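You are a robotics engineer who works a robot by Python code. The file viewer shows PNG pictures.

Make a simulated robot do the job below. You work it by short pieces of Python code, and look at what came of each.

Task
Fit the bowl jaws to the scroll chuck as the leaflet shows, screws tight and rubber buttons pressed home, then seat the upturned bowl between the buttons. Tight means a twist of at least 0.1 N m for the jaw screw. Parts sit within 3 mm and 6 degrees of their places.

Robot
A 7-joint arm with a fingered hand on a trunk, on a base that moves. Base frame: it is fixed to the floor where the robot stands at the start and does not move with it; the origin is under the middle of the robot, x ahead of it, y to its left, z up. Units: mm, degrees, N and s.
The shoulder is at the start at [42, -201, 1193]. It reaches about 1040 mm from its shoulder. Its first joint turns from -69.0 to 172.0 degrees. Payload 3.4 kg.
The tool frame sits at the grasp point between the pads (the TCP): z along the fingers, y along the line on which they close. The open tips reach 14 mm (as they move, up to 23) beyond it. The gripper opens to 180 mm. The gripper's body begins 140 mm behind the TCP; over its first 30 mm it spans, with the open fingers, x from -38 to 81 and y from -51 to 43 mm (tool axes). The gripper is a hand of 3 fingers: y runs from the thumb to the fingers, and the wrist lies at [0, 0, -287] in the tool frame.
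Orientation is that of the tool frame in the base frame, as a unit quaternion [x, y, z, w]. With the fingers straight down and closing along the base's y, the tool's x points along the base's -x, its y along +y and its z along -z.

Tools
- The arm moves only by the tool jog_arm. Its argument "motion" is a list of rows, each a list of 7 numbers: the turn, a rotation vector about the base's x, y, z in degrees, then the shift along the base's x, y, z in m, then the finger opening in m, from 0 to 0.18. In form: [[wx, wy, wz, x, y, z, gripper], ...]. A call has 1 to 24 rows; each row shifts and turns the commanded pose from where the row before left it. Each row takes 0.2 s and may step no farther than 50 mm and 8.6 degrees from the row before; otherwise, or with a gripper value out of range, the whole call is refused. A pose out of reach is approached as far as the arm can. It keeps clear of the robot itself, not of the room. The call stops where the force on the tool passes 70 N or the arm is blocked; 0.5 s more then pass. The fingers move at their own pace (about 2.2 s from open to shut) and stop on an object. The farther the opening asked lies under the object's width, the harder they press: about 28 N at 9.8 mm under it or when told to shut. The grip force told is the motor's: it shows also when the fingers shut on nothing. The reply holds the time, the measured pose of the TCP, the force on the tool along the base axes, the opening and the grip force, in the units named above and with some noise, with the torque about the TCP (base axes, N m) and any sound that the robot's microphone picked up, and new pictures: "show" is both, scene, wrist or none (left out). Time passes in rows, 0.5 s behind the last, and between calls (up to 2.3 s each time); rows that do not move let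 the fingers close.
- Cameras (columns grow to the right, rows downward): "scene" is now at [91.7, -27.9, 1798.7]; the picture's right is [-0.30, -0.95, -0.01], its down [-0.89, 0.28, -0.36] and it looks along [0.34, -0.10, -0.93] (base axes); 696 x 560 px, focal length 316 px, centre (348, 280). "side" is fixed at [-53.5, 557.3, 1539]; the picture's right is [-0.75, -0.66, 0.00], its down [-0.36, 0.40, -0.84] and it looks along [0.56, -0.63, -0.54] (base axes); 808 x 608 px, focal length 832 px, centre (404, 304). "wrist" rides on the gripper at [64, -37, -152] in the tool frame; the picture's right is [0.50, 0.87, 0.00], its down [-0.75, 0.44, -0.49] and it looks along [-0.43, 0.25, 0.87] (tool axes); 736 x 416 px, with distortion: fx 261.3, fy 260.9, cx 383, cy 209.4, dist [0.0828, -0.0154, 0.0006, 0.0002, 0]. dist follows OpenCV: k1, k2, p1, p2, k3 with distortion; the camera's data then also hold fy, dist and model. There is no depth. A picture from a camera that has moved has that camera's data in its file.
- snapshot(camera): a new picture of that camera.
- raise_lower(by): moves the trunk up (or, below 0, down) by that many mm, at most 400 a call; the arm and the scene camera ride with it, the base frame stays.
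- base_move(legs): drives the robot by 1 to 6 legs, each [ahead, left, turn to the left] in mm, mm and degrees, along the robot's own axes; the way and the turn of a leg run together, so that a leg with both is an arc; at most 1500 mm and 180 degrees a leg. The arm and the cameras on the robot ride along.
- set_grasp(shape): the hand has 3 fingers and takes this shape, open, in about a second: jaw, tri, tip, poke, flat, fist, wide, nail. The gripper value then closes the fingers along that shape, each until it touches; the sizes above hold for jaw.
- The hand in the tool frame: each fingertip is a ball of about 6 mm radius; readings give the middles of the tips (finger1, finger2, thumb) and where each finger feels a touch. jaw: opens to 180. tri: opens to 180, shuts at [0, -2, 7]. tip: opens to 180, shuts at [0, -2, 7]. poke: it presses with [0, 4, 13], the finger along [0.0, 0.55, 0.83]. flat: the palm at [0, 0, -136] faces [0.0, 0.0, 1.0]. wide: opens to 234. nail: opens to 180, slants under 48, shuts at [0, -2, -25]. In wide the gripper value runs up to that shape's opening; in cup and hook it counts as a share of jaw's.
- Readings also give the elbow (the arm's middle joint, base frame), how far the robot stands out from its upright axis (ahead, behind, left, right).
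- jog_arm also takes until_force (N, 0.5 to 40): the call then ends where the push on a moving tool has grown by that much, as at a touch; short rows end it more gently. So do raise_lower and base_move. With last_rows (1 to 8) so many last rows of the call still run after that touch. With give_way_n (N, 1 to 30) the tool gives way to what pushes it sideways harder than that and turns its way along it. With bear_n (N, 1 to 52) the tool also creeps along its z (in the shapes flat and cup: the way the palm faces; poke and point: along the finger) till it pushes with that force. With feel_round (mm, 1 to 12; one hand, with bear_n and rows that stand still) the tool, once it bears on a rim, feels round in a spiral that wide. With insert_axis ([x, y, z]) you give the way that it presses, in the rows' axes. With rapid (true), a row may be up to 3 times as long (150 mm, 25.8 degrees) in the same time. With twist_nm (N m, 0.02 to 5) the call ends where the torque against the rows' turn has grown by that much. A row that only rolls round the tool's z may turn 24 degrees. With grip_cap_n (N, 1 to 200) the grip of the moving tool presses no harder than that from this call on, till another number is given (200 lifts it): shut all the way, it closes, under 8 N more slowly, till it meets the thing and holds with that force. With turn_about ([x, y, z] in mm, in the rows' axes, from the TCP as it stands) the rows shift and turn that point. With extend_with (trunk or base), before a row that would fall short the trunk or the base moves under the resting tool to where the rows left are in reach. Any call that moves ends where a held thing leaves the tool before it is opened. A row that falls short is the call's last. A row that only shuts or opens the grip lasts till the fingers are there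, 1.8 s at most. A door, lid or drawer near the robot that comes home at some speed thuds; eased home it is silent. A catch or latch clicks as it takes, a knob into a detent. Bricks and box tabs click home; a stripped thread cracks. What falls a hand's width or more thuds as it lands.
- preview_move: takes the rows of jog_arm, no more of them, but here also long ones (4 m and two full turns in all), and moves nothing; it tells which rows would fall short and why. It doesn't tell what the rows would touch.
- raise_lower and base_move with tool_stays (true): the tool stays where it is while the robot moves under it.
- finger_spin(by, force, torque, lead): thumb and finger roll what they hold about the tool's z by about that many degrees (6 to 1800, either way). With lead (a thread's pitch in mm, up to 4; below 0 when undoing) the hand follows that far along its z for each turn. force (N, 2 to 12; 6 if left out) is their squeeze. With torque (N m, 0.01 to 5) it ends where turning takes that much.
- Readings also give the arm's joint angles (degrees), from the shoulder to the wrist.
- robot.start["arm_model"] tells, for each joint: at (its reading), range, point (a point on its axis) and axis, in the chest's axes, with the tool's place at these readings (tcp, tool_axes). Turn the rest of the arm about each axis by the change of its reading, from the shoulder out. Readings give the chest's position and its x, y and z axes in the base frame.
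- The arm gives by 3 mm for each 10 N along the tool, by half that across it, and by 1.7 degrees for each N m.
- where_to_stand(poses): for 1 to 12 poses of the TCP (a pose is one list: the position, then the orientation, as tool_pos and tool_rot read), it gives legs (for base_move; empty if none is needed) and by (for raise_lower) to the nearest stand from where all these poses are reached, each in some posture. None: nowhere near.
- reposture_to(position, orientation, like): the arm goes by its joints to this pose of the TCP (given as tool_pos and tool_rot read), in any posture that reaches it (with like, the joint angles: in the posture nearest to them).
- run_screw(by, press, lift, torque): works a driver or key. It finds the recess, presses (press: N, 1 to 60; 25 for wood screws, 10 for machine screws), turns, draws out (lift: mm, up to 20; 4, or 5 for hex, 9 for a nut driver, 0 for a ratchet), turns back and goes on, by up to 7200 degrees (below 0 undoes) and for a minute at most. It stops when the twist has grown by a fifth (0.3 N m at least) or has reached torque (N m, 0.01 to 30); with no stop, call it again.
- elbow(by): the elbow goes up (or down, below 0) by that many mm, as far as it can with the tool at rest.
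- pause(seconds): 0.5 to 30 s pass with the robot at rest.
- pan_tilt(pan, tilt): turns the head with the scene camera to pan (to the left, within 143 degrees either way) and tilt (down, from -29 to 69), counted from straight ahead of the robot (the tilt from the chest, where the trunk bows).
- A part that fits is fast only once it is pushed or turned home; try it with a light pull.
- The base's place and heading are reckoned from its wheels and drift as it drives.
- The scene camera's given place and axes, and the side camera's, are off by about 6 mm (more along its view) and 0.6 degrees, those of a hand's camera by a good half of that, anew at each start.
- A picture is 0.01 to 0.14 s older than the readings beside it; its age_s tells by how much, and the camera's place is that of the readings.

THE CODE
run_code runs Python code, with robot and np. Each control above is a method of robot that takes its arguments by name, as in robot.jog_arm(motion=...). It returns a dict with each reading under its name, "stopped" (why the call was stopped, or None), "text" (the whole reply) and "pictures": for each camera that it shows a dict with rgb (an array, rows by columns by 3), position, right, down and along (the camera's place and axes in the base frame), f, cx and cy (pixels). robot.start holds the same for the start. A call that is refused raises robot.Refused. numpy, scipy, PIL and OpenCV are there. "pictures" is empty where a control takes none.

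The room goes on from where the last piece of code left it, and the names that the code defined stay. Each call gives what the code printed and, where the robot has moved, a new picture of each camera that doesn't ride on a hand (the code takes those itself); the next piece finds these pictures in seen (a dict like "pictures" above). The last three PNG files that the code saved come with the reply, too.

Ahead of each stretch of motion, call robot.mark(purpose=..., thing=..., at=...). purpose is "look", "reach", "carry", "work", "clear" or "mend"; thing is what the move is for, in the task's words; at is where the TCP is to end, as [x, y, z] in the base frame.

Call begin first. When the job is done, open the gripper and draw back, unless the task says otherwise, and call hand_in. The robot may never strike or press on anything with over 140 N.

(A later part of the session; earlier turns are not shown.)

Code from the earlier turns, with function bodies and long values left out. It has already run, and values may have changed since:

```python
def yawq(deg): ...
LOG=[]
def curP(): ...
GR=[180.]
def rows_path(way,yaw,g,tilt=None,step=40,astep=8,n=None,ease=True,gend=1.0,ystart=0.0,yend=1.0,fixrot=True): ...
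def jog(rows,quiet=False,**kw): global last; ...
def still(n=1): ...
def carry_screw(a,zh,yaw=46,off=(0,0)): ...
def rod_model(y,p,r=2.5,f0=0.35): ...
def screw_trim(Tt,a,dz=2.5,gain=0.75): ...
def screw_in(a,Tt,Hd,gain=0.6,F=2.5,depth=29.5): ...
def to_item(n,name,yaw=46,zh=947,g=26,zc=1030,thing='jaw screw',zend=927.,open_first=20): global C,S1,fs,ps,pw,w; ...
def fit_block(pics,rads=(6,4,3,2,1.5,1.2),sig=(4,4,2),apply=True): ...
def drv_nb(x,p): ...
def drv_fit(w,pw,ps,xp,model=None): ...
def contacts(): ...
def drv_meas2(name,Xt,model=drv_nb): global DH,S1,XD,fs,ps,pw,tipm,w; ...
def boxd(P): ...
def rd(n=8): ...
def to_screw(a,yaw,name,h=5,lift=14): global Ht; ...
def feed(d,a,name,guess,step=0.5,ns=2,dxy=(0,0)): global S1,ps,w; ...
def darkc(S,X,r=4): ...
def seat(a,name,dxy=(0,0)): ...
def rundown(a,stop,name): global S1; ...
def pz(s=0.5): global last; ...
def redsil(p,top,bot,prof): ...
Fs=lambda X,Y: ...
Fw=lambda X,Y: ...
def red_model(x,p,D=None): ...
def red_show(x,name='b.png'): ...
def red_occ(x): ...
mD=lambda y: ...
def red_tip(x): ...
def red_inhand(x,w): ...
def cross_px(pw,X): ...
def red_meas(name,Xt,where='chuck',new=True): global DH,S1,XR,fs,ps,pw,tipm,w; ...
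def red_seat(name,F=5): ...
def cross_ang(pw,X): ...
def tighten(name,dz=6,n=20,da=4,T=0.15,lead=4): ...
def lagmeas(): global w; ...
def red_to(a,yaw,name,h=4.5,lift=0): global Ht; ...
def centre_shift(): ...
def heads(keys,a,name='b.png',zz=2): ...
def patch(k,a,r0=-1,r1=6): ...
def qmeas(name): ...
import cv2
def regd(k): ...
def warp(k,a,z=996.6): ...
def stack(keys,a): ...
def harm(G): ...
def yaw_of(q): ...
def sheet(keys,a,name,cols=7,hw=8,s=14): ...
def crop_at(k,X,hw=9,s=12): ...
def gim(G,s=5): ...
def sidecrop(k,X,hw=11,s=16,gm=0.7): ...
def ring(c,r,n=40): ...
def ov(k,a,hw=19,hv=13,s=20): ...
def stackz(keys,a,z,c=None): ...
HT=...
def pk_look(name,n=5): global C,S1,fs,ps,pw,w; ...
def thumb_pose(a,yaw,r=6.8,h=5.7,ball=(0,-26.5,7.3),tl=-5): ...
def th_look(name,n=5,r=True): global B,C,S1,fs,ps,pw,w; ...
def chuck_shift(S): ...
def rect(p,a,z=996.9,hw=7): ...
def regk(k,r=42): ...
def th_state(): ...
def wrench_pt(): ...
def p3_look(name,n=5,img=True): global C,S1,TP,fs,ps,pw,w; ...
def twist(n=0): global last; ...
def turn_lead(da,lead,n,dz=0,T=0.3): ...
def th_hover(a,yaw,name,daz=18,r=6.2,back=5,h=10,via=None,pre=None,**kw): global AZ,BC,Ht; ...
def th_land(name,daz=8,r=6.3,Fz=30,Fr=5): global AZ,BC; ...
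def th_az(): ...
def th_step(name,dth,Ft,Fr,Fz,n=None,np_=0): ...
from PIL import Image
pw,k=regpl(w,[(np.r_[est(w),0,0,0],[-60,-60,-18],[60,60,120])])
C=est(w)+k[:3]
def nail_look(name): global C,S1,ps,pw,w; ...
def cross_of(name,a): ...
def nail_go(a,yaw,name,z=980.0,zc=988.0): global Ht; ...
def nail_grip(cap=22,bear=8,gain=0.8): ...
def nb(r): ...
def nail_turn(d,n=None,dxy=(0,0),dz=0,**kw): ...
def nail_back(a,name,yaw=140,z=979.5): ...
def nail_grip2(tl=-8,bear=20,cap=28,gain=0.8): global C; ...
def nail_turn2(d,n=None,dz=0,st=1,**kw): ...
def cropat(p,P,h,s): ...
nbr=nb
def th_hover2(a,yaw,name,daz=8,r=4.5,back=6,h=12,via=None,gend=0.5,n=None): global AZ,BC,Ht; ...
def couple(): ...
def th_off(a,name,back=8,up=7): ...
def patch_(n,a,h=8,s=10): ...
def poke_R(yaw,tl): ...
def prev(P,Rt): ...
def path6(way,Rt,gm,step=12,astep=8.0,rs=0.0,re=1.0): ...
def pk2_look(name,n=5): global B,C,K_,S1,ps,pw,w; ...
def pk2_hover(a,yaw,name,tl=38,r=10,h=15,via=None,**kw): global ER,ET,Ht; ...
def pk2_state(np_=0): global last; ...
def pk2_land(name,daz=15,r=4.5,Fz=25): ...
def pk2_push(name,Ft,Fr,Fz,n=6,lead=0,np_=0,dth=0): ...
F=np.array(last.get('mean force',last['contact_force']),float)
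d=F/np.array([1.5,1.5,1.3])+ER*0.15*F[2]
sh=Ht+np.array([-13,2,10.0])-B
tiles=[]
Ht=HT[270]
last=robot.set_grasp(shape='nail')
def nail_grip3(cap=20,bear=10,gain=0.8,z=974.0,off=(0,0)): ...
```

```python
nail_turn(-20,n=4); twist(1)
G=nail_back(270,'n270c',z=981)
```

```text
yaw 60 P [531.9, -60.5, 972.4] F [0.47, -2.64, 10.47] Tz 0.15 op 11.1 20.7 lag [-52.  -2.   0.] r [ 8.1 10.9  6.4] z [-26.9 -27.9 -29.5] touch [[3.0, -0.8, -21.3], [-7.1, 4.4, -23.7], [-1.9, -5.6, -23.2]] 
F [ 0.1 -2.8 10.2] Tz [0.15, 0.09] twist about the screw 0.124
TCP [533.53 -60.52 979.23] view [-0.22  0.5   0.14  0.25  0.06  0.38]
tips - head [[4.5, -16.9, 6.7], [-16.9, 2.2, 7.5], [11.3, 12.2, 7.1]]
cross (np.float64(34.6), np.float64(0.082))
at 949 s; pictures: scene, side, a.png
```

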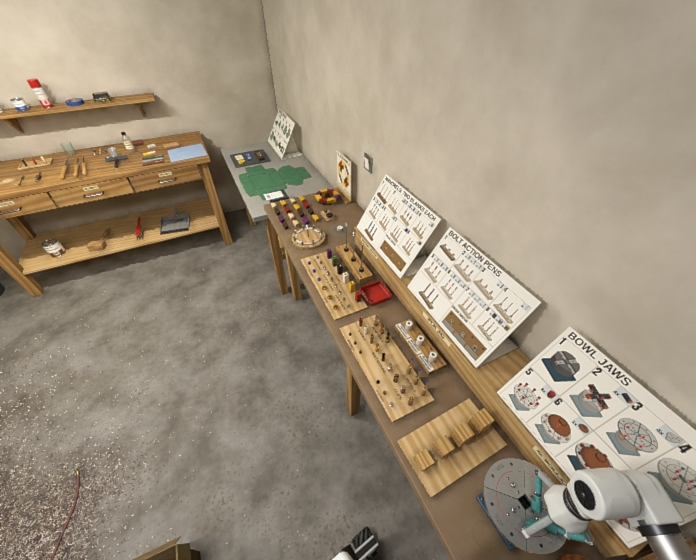

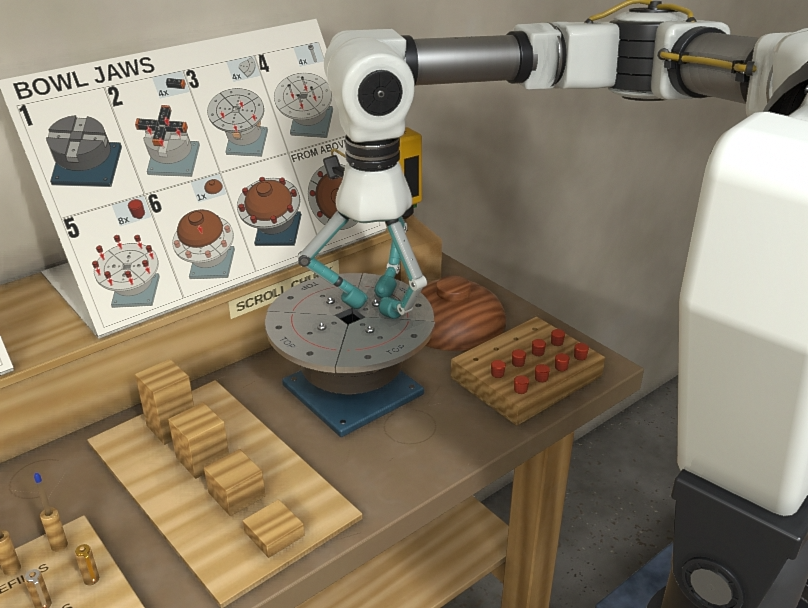

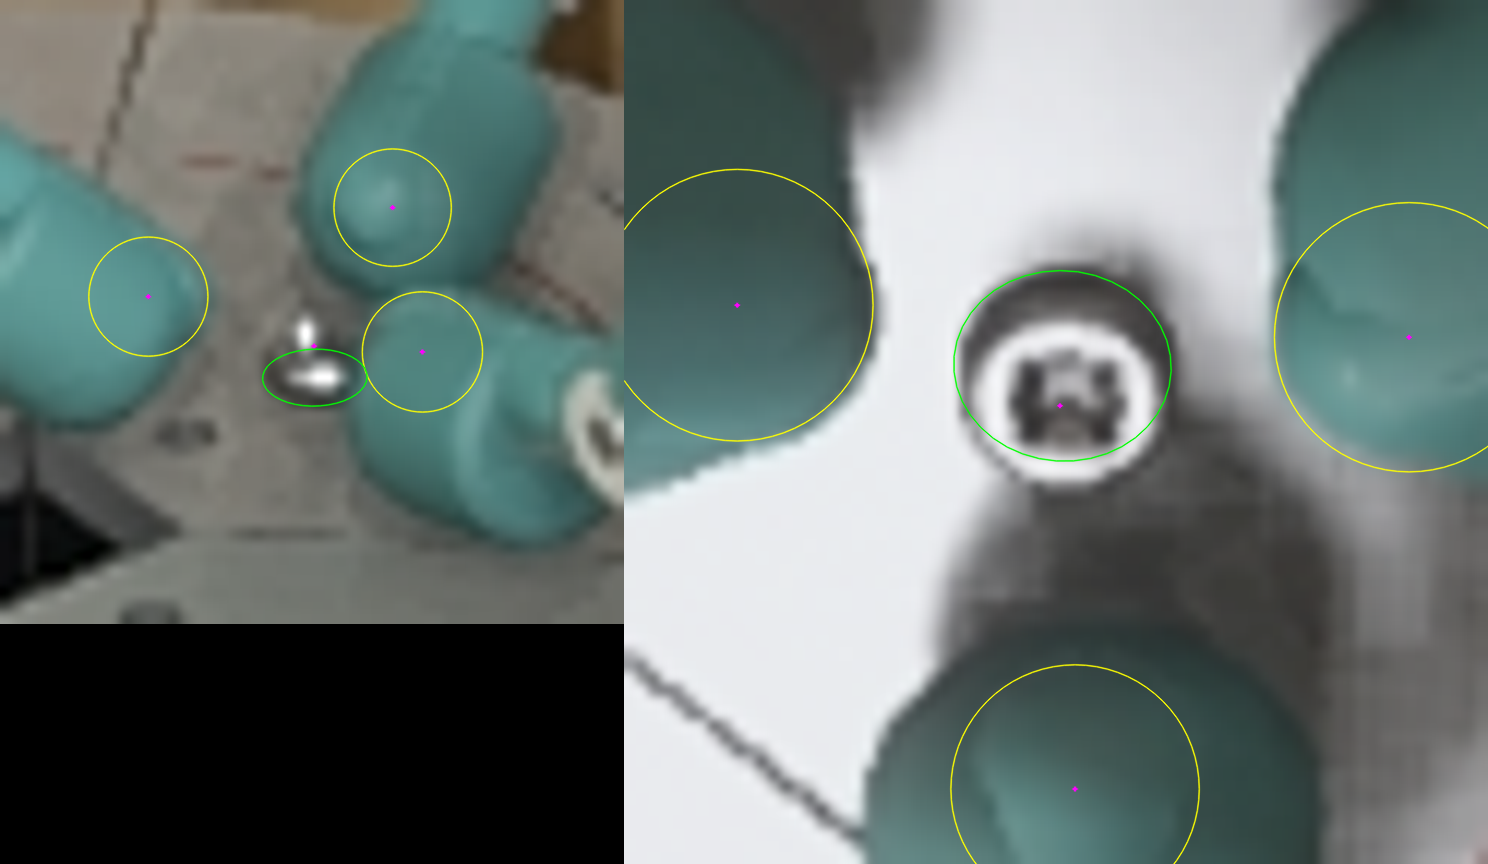

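```python
nail_grip3(cap=26)
nail_turn(-25,n=4); nail_turn(-20,n=4); twist(2)
nail_look('n270d')
```

```text
yaw 140 P [534.8, -59.1, 973.8] F [1.3, -0.2, 6.4] Tz 0.0 op 22.2 0.1 lag [2. 1. 1.] r [16.9 16.5 17.5] z [-24.8 -25.5 -25.2] touch [None, [-13.8, 7.7, -17.8], [0.3, -15.9, -19.5]] 
yaw 140 P [533.5, -59.9, 975.2] F [-0.33, 0.46, 9.64] Tz 0.01 op 7.5 5.3 lag [-4. -0.  0.] r [10.  10.4  7.9] z [-25.6 -25.6 -26.5] touch [[4.5, 3.1, -20.7], [-5.1, 3.8, -21.2], [0.0, -4.9, -23.0]] 
yaw 140 P [533.6, -59.8, 975.2] F [-1.25, 0.03, 9.25] Tz 0.0 op 7.5 6.2 lag [-7. -0. -4.] r [ 9.7 10.4  6.3] z [-26.2 -25.6 -27.6] touch [[5.3, 3.2, -21.0], [-4.8, 3.5, -22.3], [-0.2, -5.4, -23.5]] 
yaw 115 P [533.8, -60.2, 975.1] F [-1.44, -0.9, 10.54] Tz 0.04 op 7.5 5.2 lag [ -3. -16.  -4.] r [ 8.9 10.   6.3] z [-25.9 -26.2 -27.6] touch [[4.7, 3.5, -21.3], [-5.1, 4.9, -21.0], [-0.5, -4.8, -22.6]] 
yaw 95 P [533.2, -59.4, 972.5] F [-0.55, 0.92, 10.14] Tz 0.01 op 8.3 12.4 lag [ 8. -5.  4.] r [ 8.7 10.7  7.1] z [-26.6 -26.1 -27.9] touch [[3.6, 3.0, -21.0], [-5.2, 3.8, -21.0], [-0.1, -4.5, -22.8]] 
F [-0.5  1.   9.8] Tz [0.01, -0.01, 0.01] twist about the screw 0.002
TCP [533.37 -59.45 972.83] view [-0.19 -0.14  0.02 -0.01  0.01  0.01]
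tips - head [[-5.6, -7.2, 2.1], [-7.8, 8.3, 1.7], [6.2, 0.2, 3.4]]
at 957 s; pictures: scene, side, a.png
```

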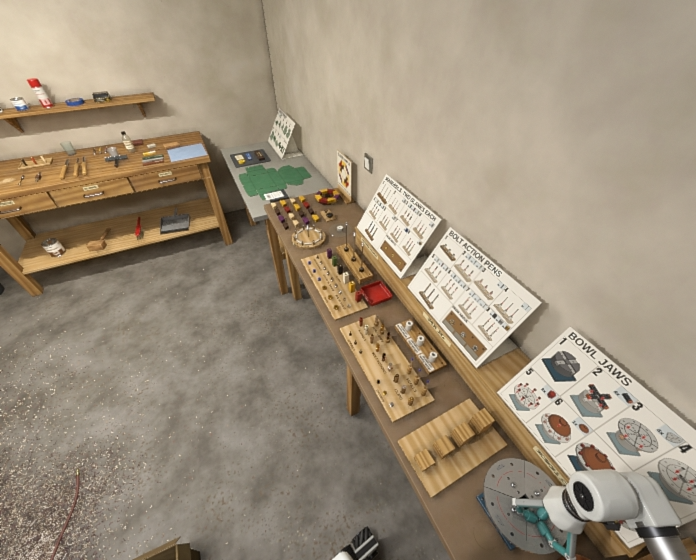

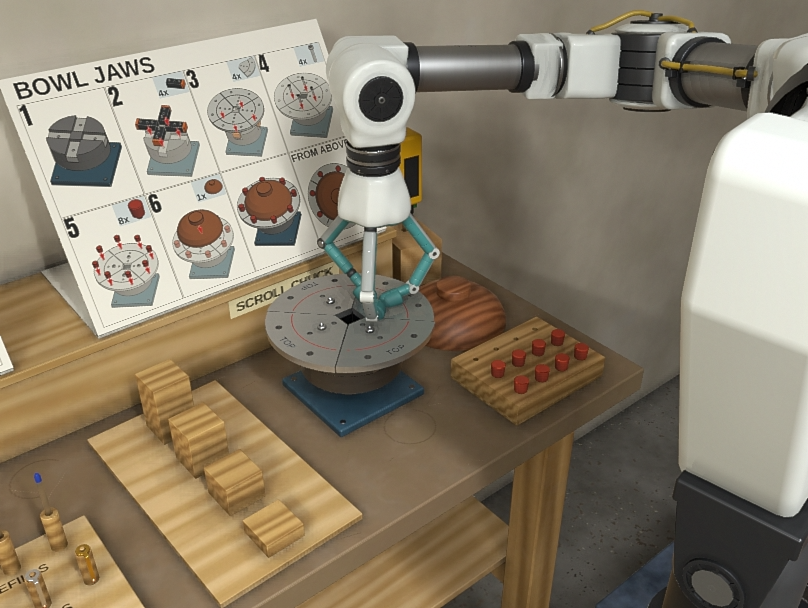

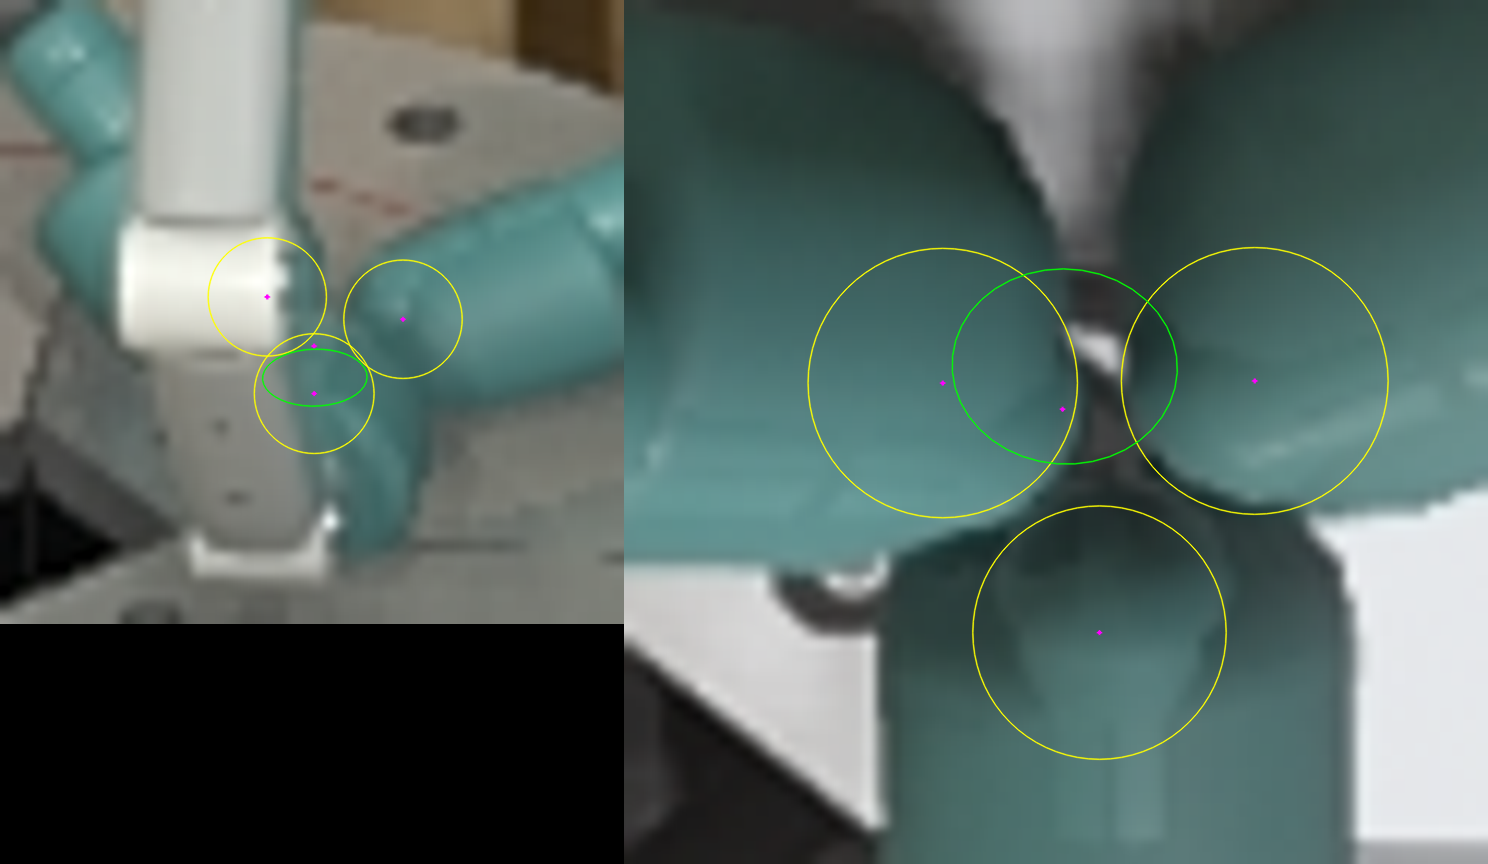

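```python
nbr(last)
def nail_wait(target,n=4):
    for i in range(n):
        if last['finger_force']>=target-2: break
        jog([[0,0,0,0,0,0,0.0]]*2,quiet=True); nbr(last)
nail_wait(26)
nail_turn(-25,n=4); nail_turn(-20,n=4); twist(2)
nail_look('n270e')
```

```text
yaw 95 P [533.3, -59.4, 972.3] F [-0.62, 1.05, 9.55] Tz 0.01 op 8.3 19.7 lag [ 8. -5.  4.] r [ 8.7 10.7  7.1] z [-26.6 -26.1 -27.9] touch [[3.8, 2.8, -21.1], [-4.8, 4.2, -21.4], [0.9, -4.3, -22.2]] 
yaw 95 P [533.3, -59.4, 972.2] F [-0.31, 1.26, 9.22] Tz 0.04 op 8.2 26.2 lag [ 8. -5.  4.] r [ 8.7 10.7  7.1] z [-26.6 -26.1 -27.9] touch [[4.8, 2.9, -21.0], [-5.0, 2.5, -19.5], [1.3, -4.6, -22.1]] 
yaw 70 P [533.9, -59.5, 971.9] F [1.28, 2.68, 8.76] Tz 0.09 op 7.7 25.5 lag [ -7. -24.   4.] r [9.9 9.6 7.1] z [-26.  -26.  -27.9] touch [[4.8, 2.7, -21.2], [-3.8, 3.7, -19.5], [0.5, -5.4, -21.4]] 
yaw 50 P [534.1, -59.4, 971.9] F [-0.27, -0.67, 9.55] Tz 0.15 op 7.7 26.0 lag [-13. -36.   4.] r [11.1 10.5  7.1] z [-26.6 -25.8 -27.9] touch [[5.8, 1.8, -21.4], [-3.3, 4.0, -20.2], [1.2, -5.0, -21.9]] 
F [-0.2 -1.4 10.1] Tz [0.15, 0.16, 0.15] twist about the screw 0.155
TCP [533.9  -58.46 972.52] view [ 0.1   0.75  0.02  0.03 -0.01  0.  ]
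tips - head [[-9.8, 0.7, 1.4], [-4.8, 10.4, 1.5], [4.6, -4.0, 3.1]]
at 962 s; pictures: scene, side, a.png
```

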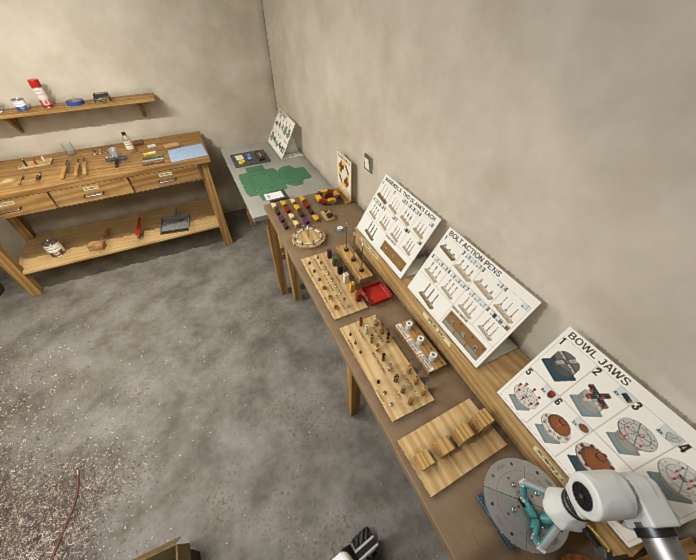

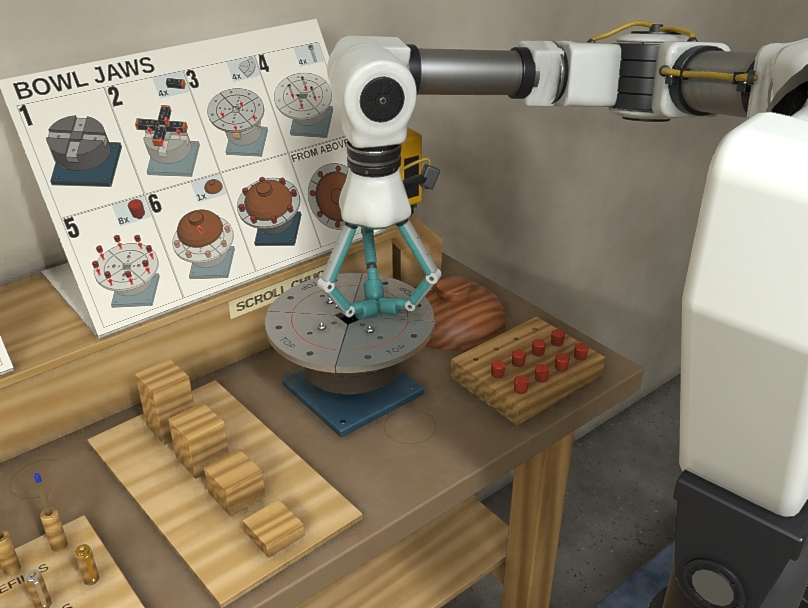

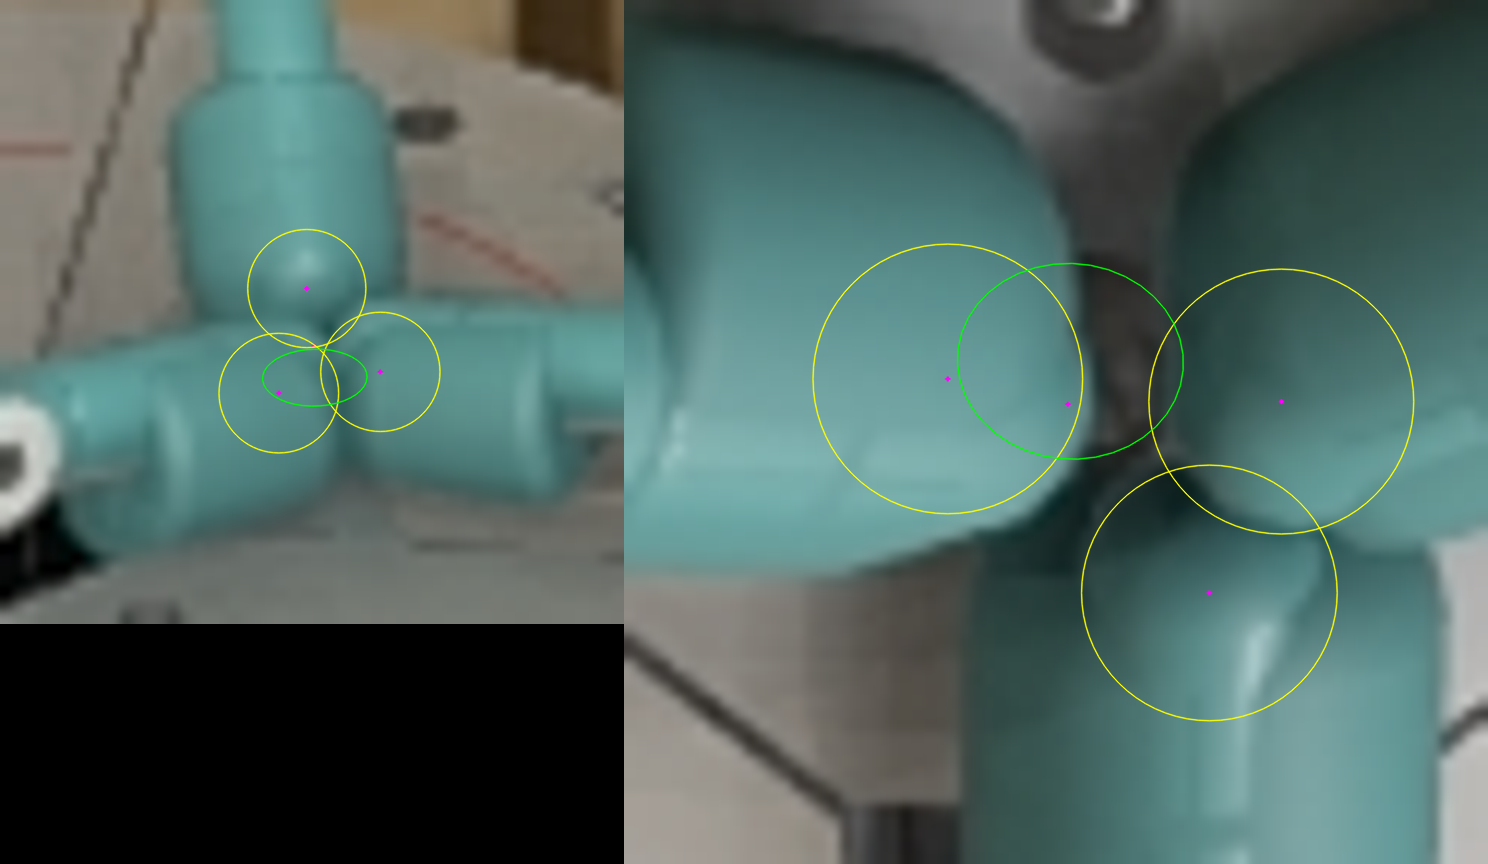

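```python
nail_turn(-10,n=3,dz=5.0); twist(2); nbr(last)
```

```text
yaw 40 P [533.7, -57.7, 973.3] F [-1.7, 1.84, 0.94] Tz 0.16 op 7.5 26.1 lag [ 20. -24.  -7.] r [9.4 8.2 8.2] z [-26.2 -24.8 -28.1] touch [[3.9, 2.5, -19.7], [-2.8, 2.0, -19.7], [0.5, -7.3, -22.6]] 
F [-3.2 -0.3  1.4] Tz [0.16, 0.1, 0.07] twist about the screw 0.114
yaw 40 P [532.1, -62.8, 974.5] F [-5.6, -3.97, 2.33] Tz 0.07 op 3.9 12.3 lag [  51. -317.    4.] r [9.7 3.9 5.7] z [-26.2 -28.8 -28. ] touch [[-0.6, 5.3, -21.4], None, None]
at 964 s; pictures: scene, side
```

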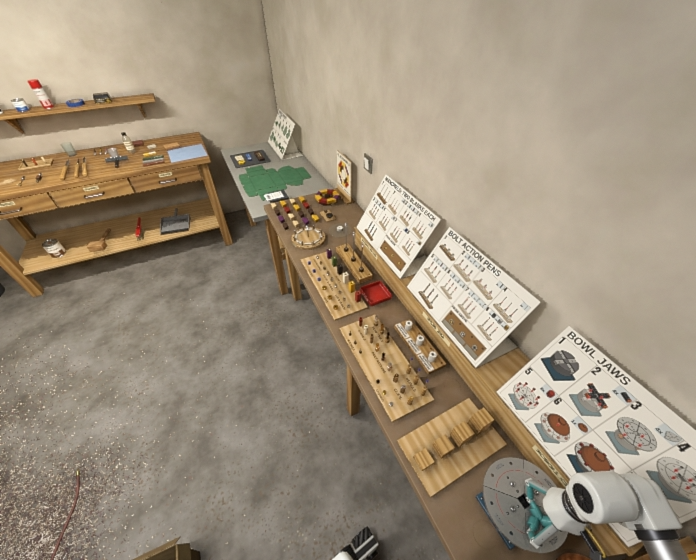

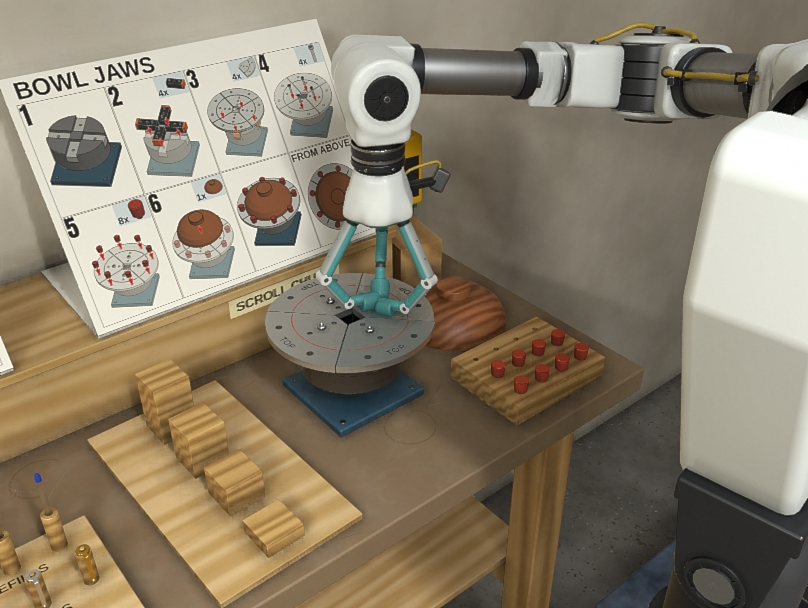

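```python
robot.mark(purpose='clear',thing='jaw screw',at=[float(v) for v in curP()+[0,0,10]])
jog([[0,0,0,0,0,0.006,0.022]],quiet=True)
nail_go(0,140,'n0a',z=981)
print('270:',harm(rect(pw,270)))
```

```text
TCP [579.31 -25.95 981.27] view [-0.79 -0.25 -0.   -0.01  0.03  0.02]
tips - head [[4.5, -15.8, 9.3], [-16.6, 3.3, 9.3], [9.6, 14.2, 8.6]]
cross (np.float64(0.3), np.float64(0.029))
270: (np.float64(18.4), np.float64(0.06))
at 969 s; pictures: scene, side, a.png
```

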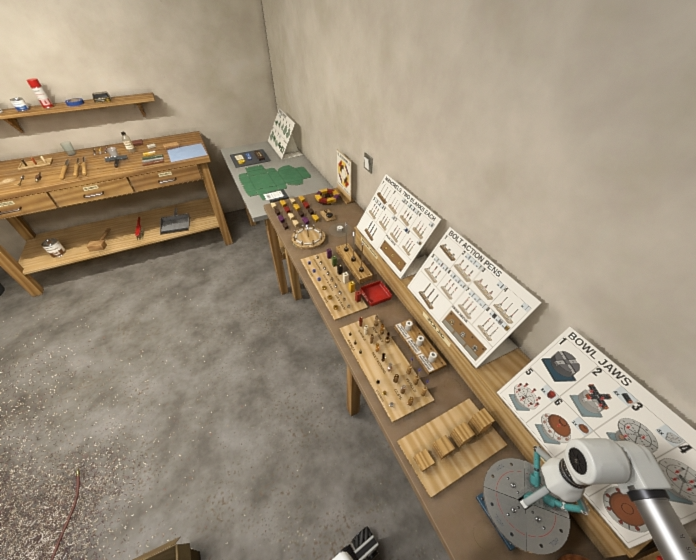

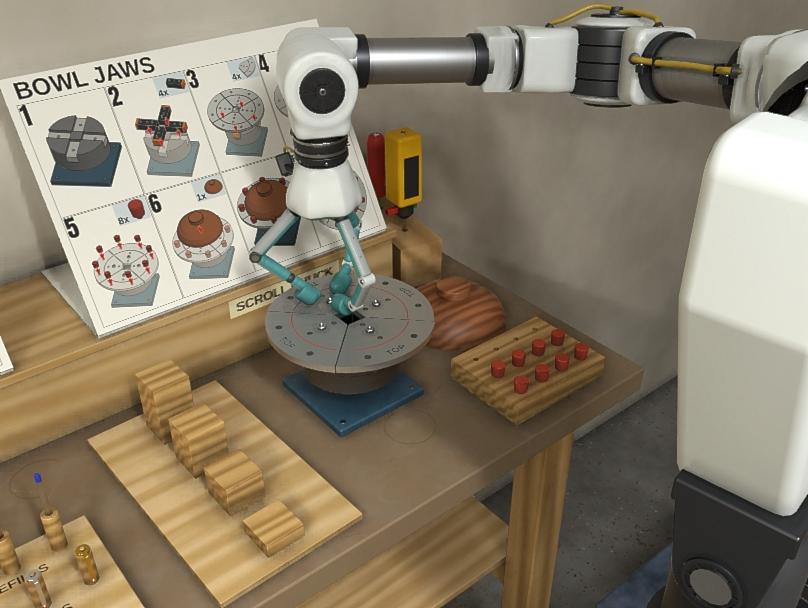

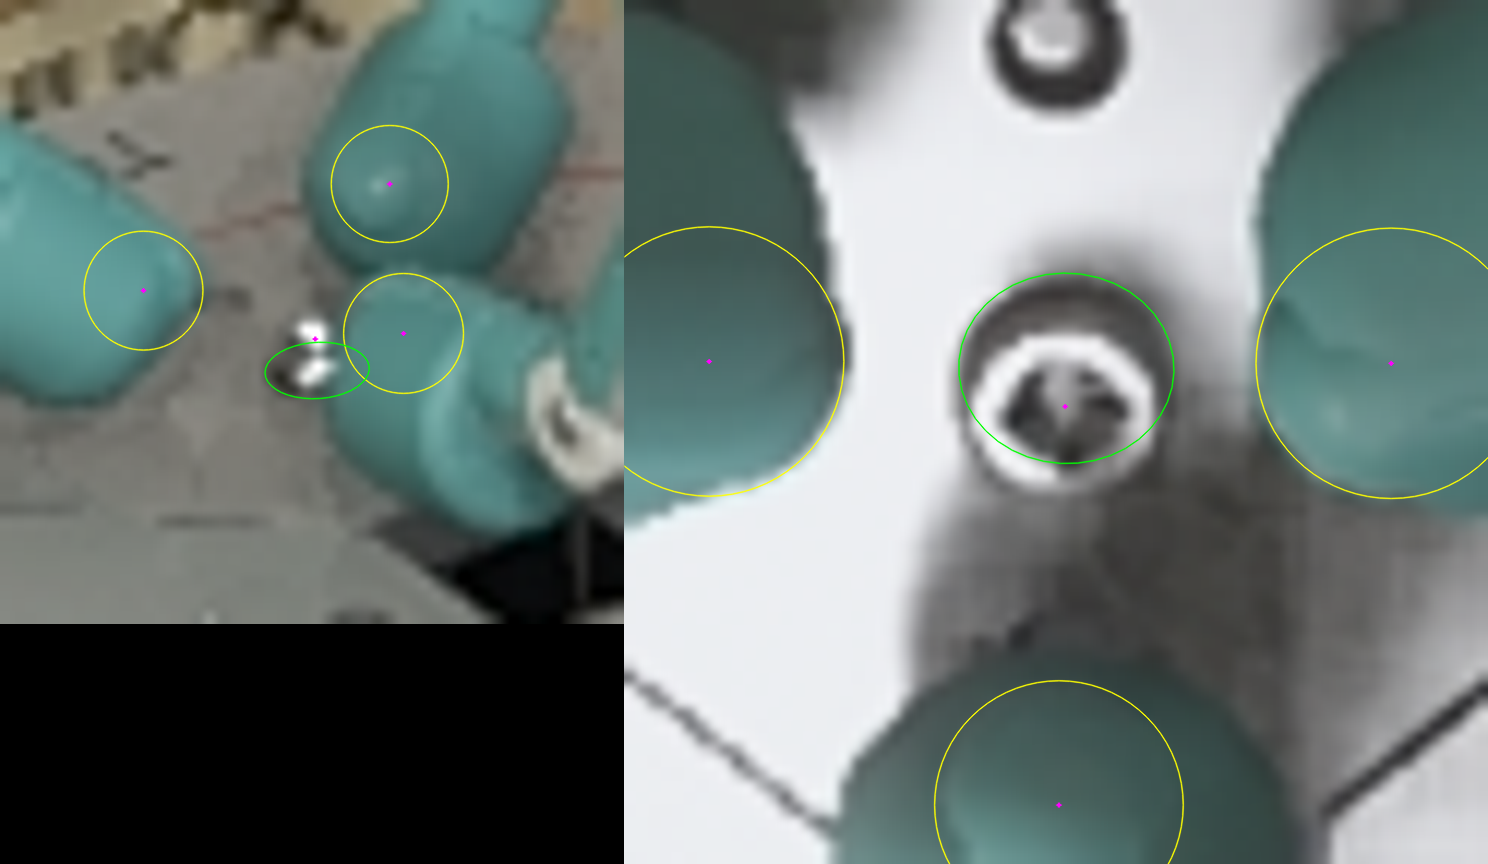

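```python
def nail_grip4(cap=26,bear=10,gain=0.8,z=974.0):
    e=Ht[:2]-C[:2]; dz=z-C[2]
    robot.mark(purpose='work',thing='jaw screw: tighten with the fingertips',at=[float(Ht[0]),float(Ht[1]),972.5])
    jog([[0,0,0,e[0]*gain/1000,e[1]*gain/1000,dz*.5/1000,0.020],[0,0,0,0,0,dz*.35/1000,0.018],[0,0,0,0,0,dz*.15/1000-0.004,0.016]],quiet=True); nbr(last)
    jog([[0,0,0,0,0,0,0.0]]*6,grip_cap_n=9,bear_n=bear,quiet=True); nbr(last)
    if curP()[2]>973.6:
        nail_turn(-16,n=3,dz=-1.0)
    jog([[0,0,0,0,0,0,0.0]]*3,grip_cap_n=cap,quiet=True); nbr(last)
    nail_wait(cap,5)
nail_grip4()
nail_turn(-25,n=4); nail_turn(-20,n=4); t=twist(2)
nail_look('n0b')
```

```text
yaw 140 P [580.5, -26.5, 973.5] F [0.3, -0.9, 8.8] Tz -0.01 op 15.6 0.0 lag [-1. -1. -2.] r [12.7 12.1 12.4] z [-25.9 -26.8 -26. ] touch [[10.8, 6.1, -19.7], [-10.5, 6.1, -20.1], [0.3, -9.9, -20.0]] 
yaw 140 P [580.9, -26.8, 975.3] F [0.83, 0.23, 9.53] Tz -0.03 op 7.8 5.2 lag [-2.  2. -1.] r [9.9 9.7 8.3] z [-26.3 -25.3 -26.4] touch [[5.6, 4.2, -21.0], [-4.6, 3.2, -22.4], [-0.4, -5.0, -22.1]] 
yaw 124 P [581.4, -26.8, 975.0] F [0.02, -1.27, 11.44] Tz 0.04 op 7.9 4.8 lag [-3. -6.  0.] r [ 8.9 10.2  7.4] z [-26.6 -25.9 -27. ] touch [[5.8, 4.4, -21.2], [-5.1, 3.8, -21.1], [-0.6, -5.1, -23.1]] 
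yaw 124 P [580.9, -25.5, 972.2] F [0.77, -1.01, 10.68] Tz 0.06 op 8.2 5.0 lag [ 1. -6.  0.] r [10.4 10.2  7.4] z [-26.4 -25.9 -27. ] touch [[5.2, 4.0, -21.0], [-5.5, 3.8, -21.2], [-0.3, -3.8, -23.9]] 
yaw 124 P [580.9, -25.5, 972.2] F [0.54, -1.56, 11.02] Tz 0.03 op 8.2 5.1 lag [ 1. -6.  0.] r [10.4 10.2  7.4] z [-26.4 -25.9 -27. ] touch [[6.3, 4.7, -21.3], [-6.0, 3.3, -21.1], [-1.1, -4.4, -24.2]] 
yaw 124 P [580.9, -25.6, 972.2] F [0.26, -1.72, 11.73] Tz 0.01 op 8.2 5.5 lag [ 1. -6.  0.] r [10.4 10.2  7.4] z [-26.4 -25.9 -27. ] touch [[6.2, 3.9, -21.0], [-5.7, 4.0, -21.5], [-1.8, -4.1, -24.6]] 
yaw 124 P [580.9, -25.6, 972.2] F [0.09, -1.59, 11.04] Tz 0.06 op 8.2 5.2 lag [ 1. -6.  0.] r [10.4 10.2  7.4] z [-26.4 -25.9 -27. ] touch [[6.0, 3.2, -21.2], [-6.6, 4.1, -20.6], [0.0, -3.7, -23.7]] 
yaw 124 P [580.9, -25.6, 972.2] F [0.23, -1.54, 11.18] Tz 0.05 op 8.2 5.0 lag [ 1. -6.  0.] r [10.4 10.2  7.4] z [-26.4 -25.9 -27. ] touch [[5.5, 3.8, -20.1], [-6.6, 4.0, -21.0], [0.0, -4.0, -24.1]] 
yaw 124 P [580.9, -25.6, 972.2] F [0.4, -1.45, 10.9] Tz 0.02 op 8.1 4.3 lag [3. 1. 0.] r [ 9.5 10.4  7.4] z [-26.2 -25.5 -27. ] touch [[4.8, 3.8, -20.8], [-6.4, 4.4, -21.8], [-0.6, -5.5, -23.6]] 
yaw 99 P [582.0, -28.2, 972.8] F [1.53, 0.35, 12.09] Tz 0.02 op 7.5 4.8 lag [3. 5. 0.] r [9.8 9.7 7.4] z [-26.7 -25.3 -27. ] touch [[4.1, 4.1, -21.9], [-5.7, 2.7, -22.5], [0.2, -5.1, -23.4]] 
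yaw 79 P [582.2, -28.1, 972.8] F [-0.85, -1.22, 10.5] Tz 0.05 op 7.5 5.0 lag [ 1. -8.  0.] r [10.5  9.4  7.4] z [-25.7 -25.9 -27. ] touch [[6.1, 3.7, -20.8], [-4.4, 4.0, -21.7], [-0.3, -4.3, -22.9]] 
F [-1.2 -1.1 10.5] Tz [0.05, 0.04, 0.05] twist about the screw 0.049
TCP [582.57 -26.74 972.85] view [0.31 1.2  0.13 0.08 0.2  0.51]
tips - head [[-5.0, -7.4, 1.2], [-2.1, 8.7, 1.3], [9.4, -1.1, 2.4]]
at 980 s; pictures: scene, side, a.png
```

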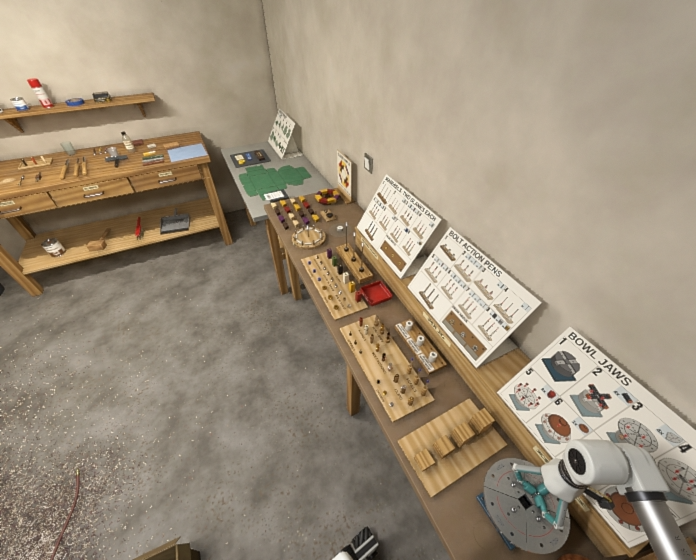

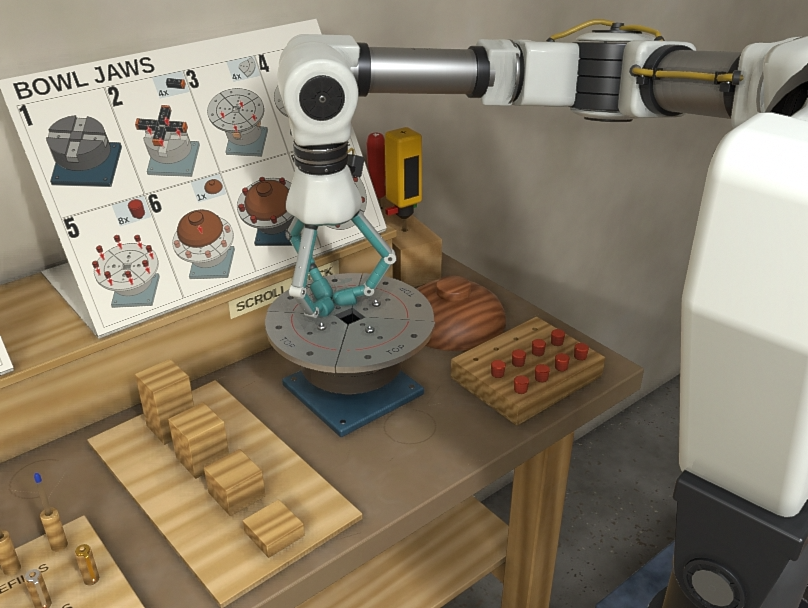

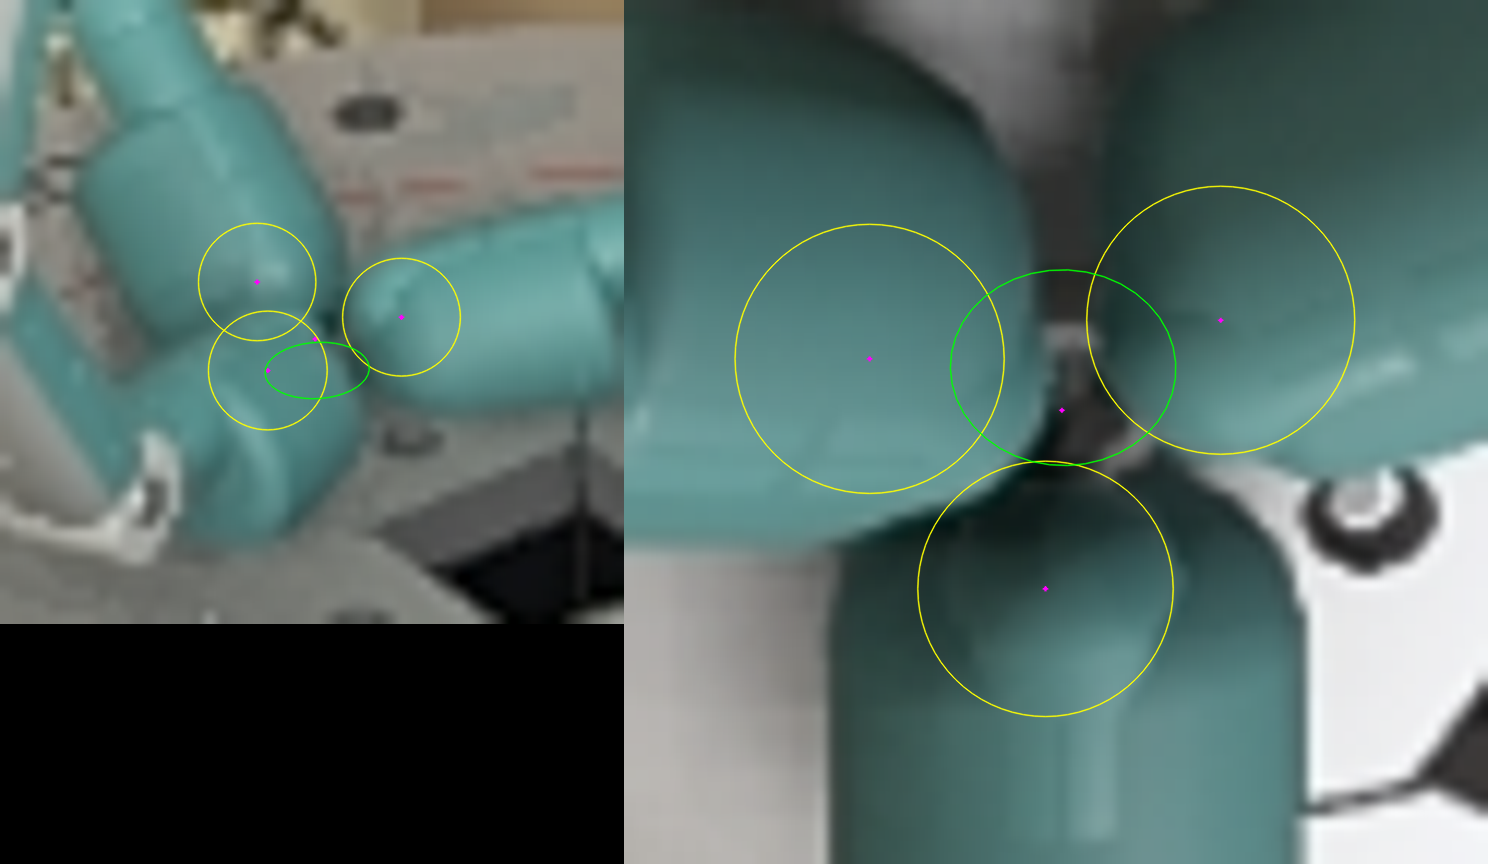

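```python
jog([[0,0,0,0,0,-0.001,0.012]]+[[0,0,0,0,0,0,0.012]],quiet=True); nbr(last)
jog([[0,0,0,0,0,0,0.0]]*3,grip_cap_n=26,quiet=True); nbr(last)
nail_wait(26,3)
```

```text
yaw 79 P [582.2, -27.7, 971.5] F [0.6, 0.6, 10.0] Tz 0.03 op 12.4 0.0 lag [-0. -9.  3.] r [10.9 11.4  6.8] z [-28.  -26.6 -27.8] touch [[7.7, 6.0, -23.3], [-8.4, 6.2, -23.3], [0.1, -5.1, -23.3]] 
yaw 79 P [581.9, -27.8, 971.7] F [0.11, 0.61, 9.63] Tz -0.02 op 11.5 5.1 lag [-0. -2.  3.] r [10.9 11.6  6.8] z [-28.  -27.  -27.8] touch [[7.4, 3.4, -23.3], [-7.6, 4.0, -23.5], [-0.3, -5.5, -22.4]] 
yaw 79 P [581.8, -27.8, 971.7] F [-0.21, 1.05, 9.66] Tz -0.01 op 11.5 5.1 lag [-0. -2.  3.] r [10.9 11.6  6.8] z [-28.  -27.  -27.8] touch [[7.2, 5.0, -22.8], [-7.3, 4.7, -23.3], [-0.7, -4.8, -22.3]] 
yaw 79 P [581.8, -27.8, 971.7] F [-0.2, 1.13, 9.79] Tz 0.0 op 11.5 5.1 lag [-0. -2.  3.] r [10.9 11.6  6.8] z [-28.  -27.  -27.8] touch [[7.4, 3.1, -23.4], [-6.8, 3.0, -22.9], [-0.2, -4.3, -22.8]] 
yaw 79 P [581.8, -27.8, 971.7] F [-0.55, 1.01, 9.68] Tz -0.03 op 11.5 5.0 lag [-0. -2.  3.] r [10.9 11.6  6.8] z [-28.  -27.  -27.8] touch [[7.0, 3.7, -23.0], [-7.4, 4.0, -22.6], [-1.0, -5.4, -23.3]]
at 983 s; pictures: scene, side
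```

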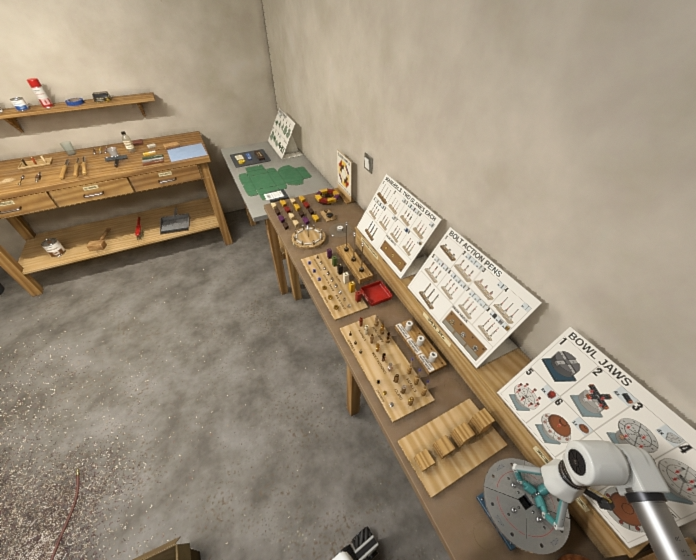

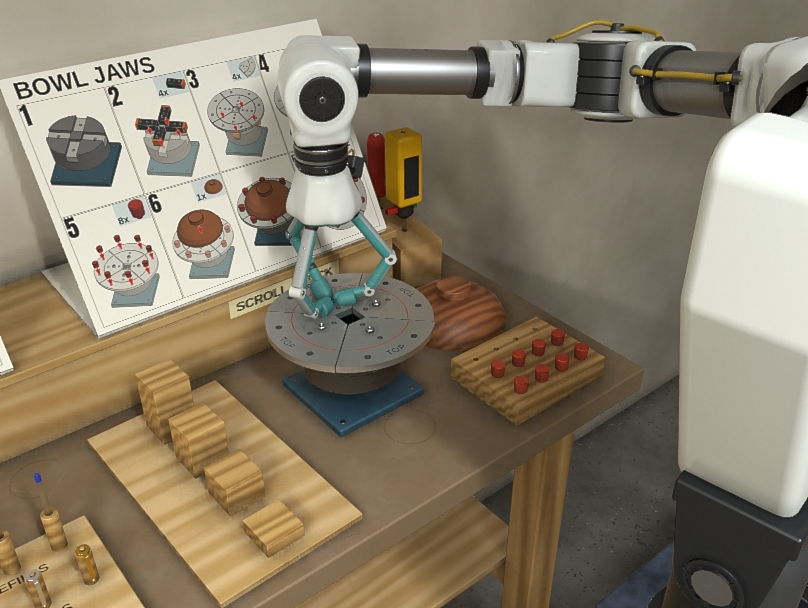

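```python
e=Ht[:2]-C[:2]
jog([[0,0,0,e[0]*.25/1000,e[1]*.25/1000,0.002,0.0]]*2+[[0,0,0,0,0,0,0.0]]*2,quiet=True); nbr(last)
nail_wait(26,1)
```

```text
yaw 79 P [580.9, -26.6, 972.3] F [0.46, 0.47, 4.15] Tz 0.03 op 10.7 5.2 lag [-0. -2. -3.] r [10.9 11.6  8.3] z [-28.  -27.  -27.4] touch [[5.5, 2.2, -23.2], [-5.6, 3.0, -24.1], [0.9, -5.4, -23.8]] 
yaw 79 P [580.9, -26.4, 972.3] F [0.85, 0.91, 3.78] Tz 0.02 op 10.7 4.6 lag [-7. -2. -3.] r [ 9.8 11.6  8.3] z [-27.  -27.  -27.4] touch [[5.2, 2.3, -24.0], [-4.8, 3.1, -22.2], [0.0, -4.8, -24.1]]
at 984 s; pictures: scene, side
```

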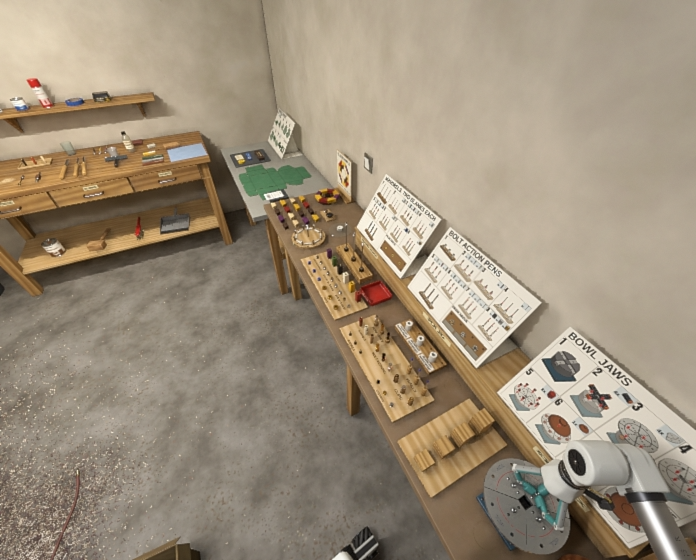

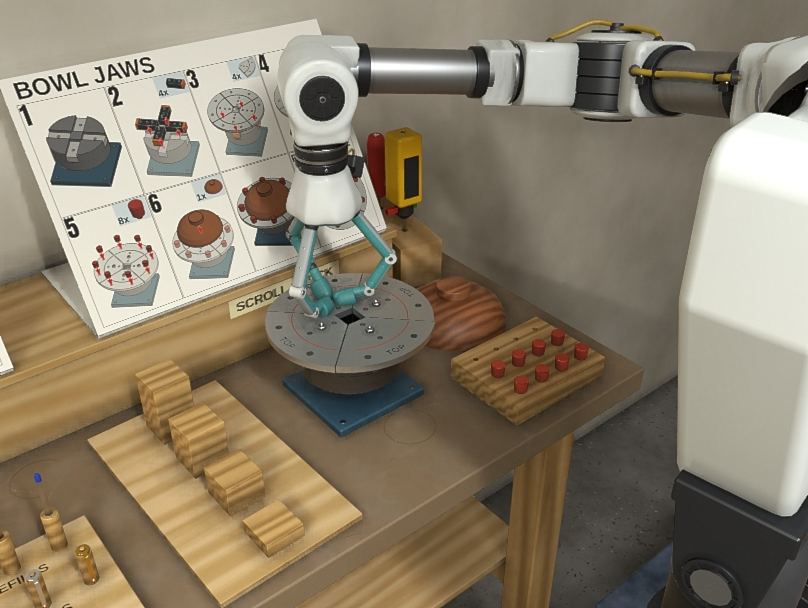

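```python
jog([[0,0,0,0,0,-0.002,0.0]]*2+[[0,0,0,0,0,0,0.0]]*3,grip_cap_n=200,quiet=True); nbr(last); print(last['text'])
```

```text
yaw 79 P [580.7, -26.1, 972.0] F [1.6, 0.73, 9.23] Tz 0.01 op 11.3 5.0 lag [-7. -7.  0.] r [9.8 9.8 7.6] z [-27.  -26.6 -27.9] touch [[6.1, 3.8, -22.3], [-6.4, 4.2, -23.9], [0.1, -4.9, -23.9]] 
clock: 985.2
tool_pos: [580.7, -26.1, 972.0]
tool_rot: [-0.634, 0.773, 0.0, -0.001]
contact_force: [1.9, 0.4, 10.2]
mean force: [1.6, 0.73, 9.23]
wrist_torque: [-0.01, 0.04, 0.01]
opening: 11.3
finger_force: 5.0
shape: nail
fingertips: [[9.0, 3.9, -27.0], [-7.8, 5.9, -26.6], [0.0, -7.6, -27.9]]
touch: [[6.1, 3.8, -22.3], [-6.4, 4.2, -23.9], [0.1, -4.9, -23.9]]
joint angles: [74.3, 30.0, -75.8, 86.8, -104.5, 95.1, 65.7]
elbow: [398.4, -332.6, 1240.0]
joints allow a turn about the tool's z of: [110.0, -230.0]
trunk travel left (down, up): [-432.0, 110.0]
robot x, y, heading: [39.1, 33.0, 0.0]
stands out: [644.0, 287.0, 267.0, 450.0]
chest position: [46.2, 29.5, 1328.0]
chest axes: [[1.0, 0.0003, -0.0096], [-0.0003, 1.0, 0.003], [0.0096, -0.003, 0.9999]]
head pan, tilt: [55.0, 45.0]
stops so far: 2, the hardest at 88 N
at 985 s; pictures: scene, side
```

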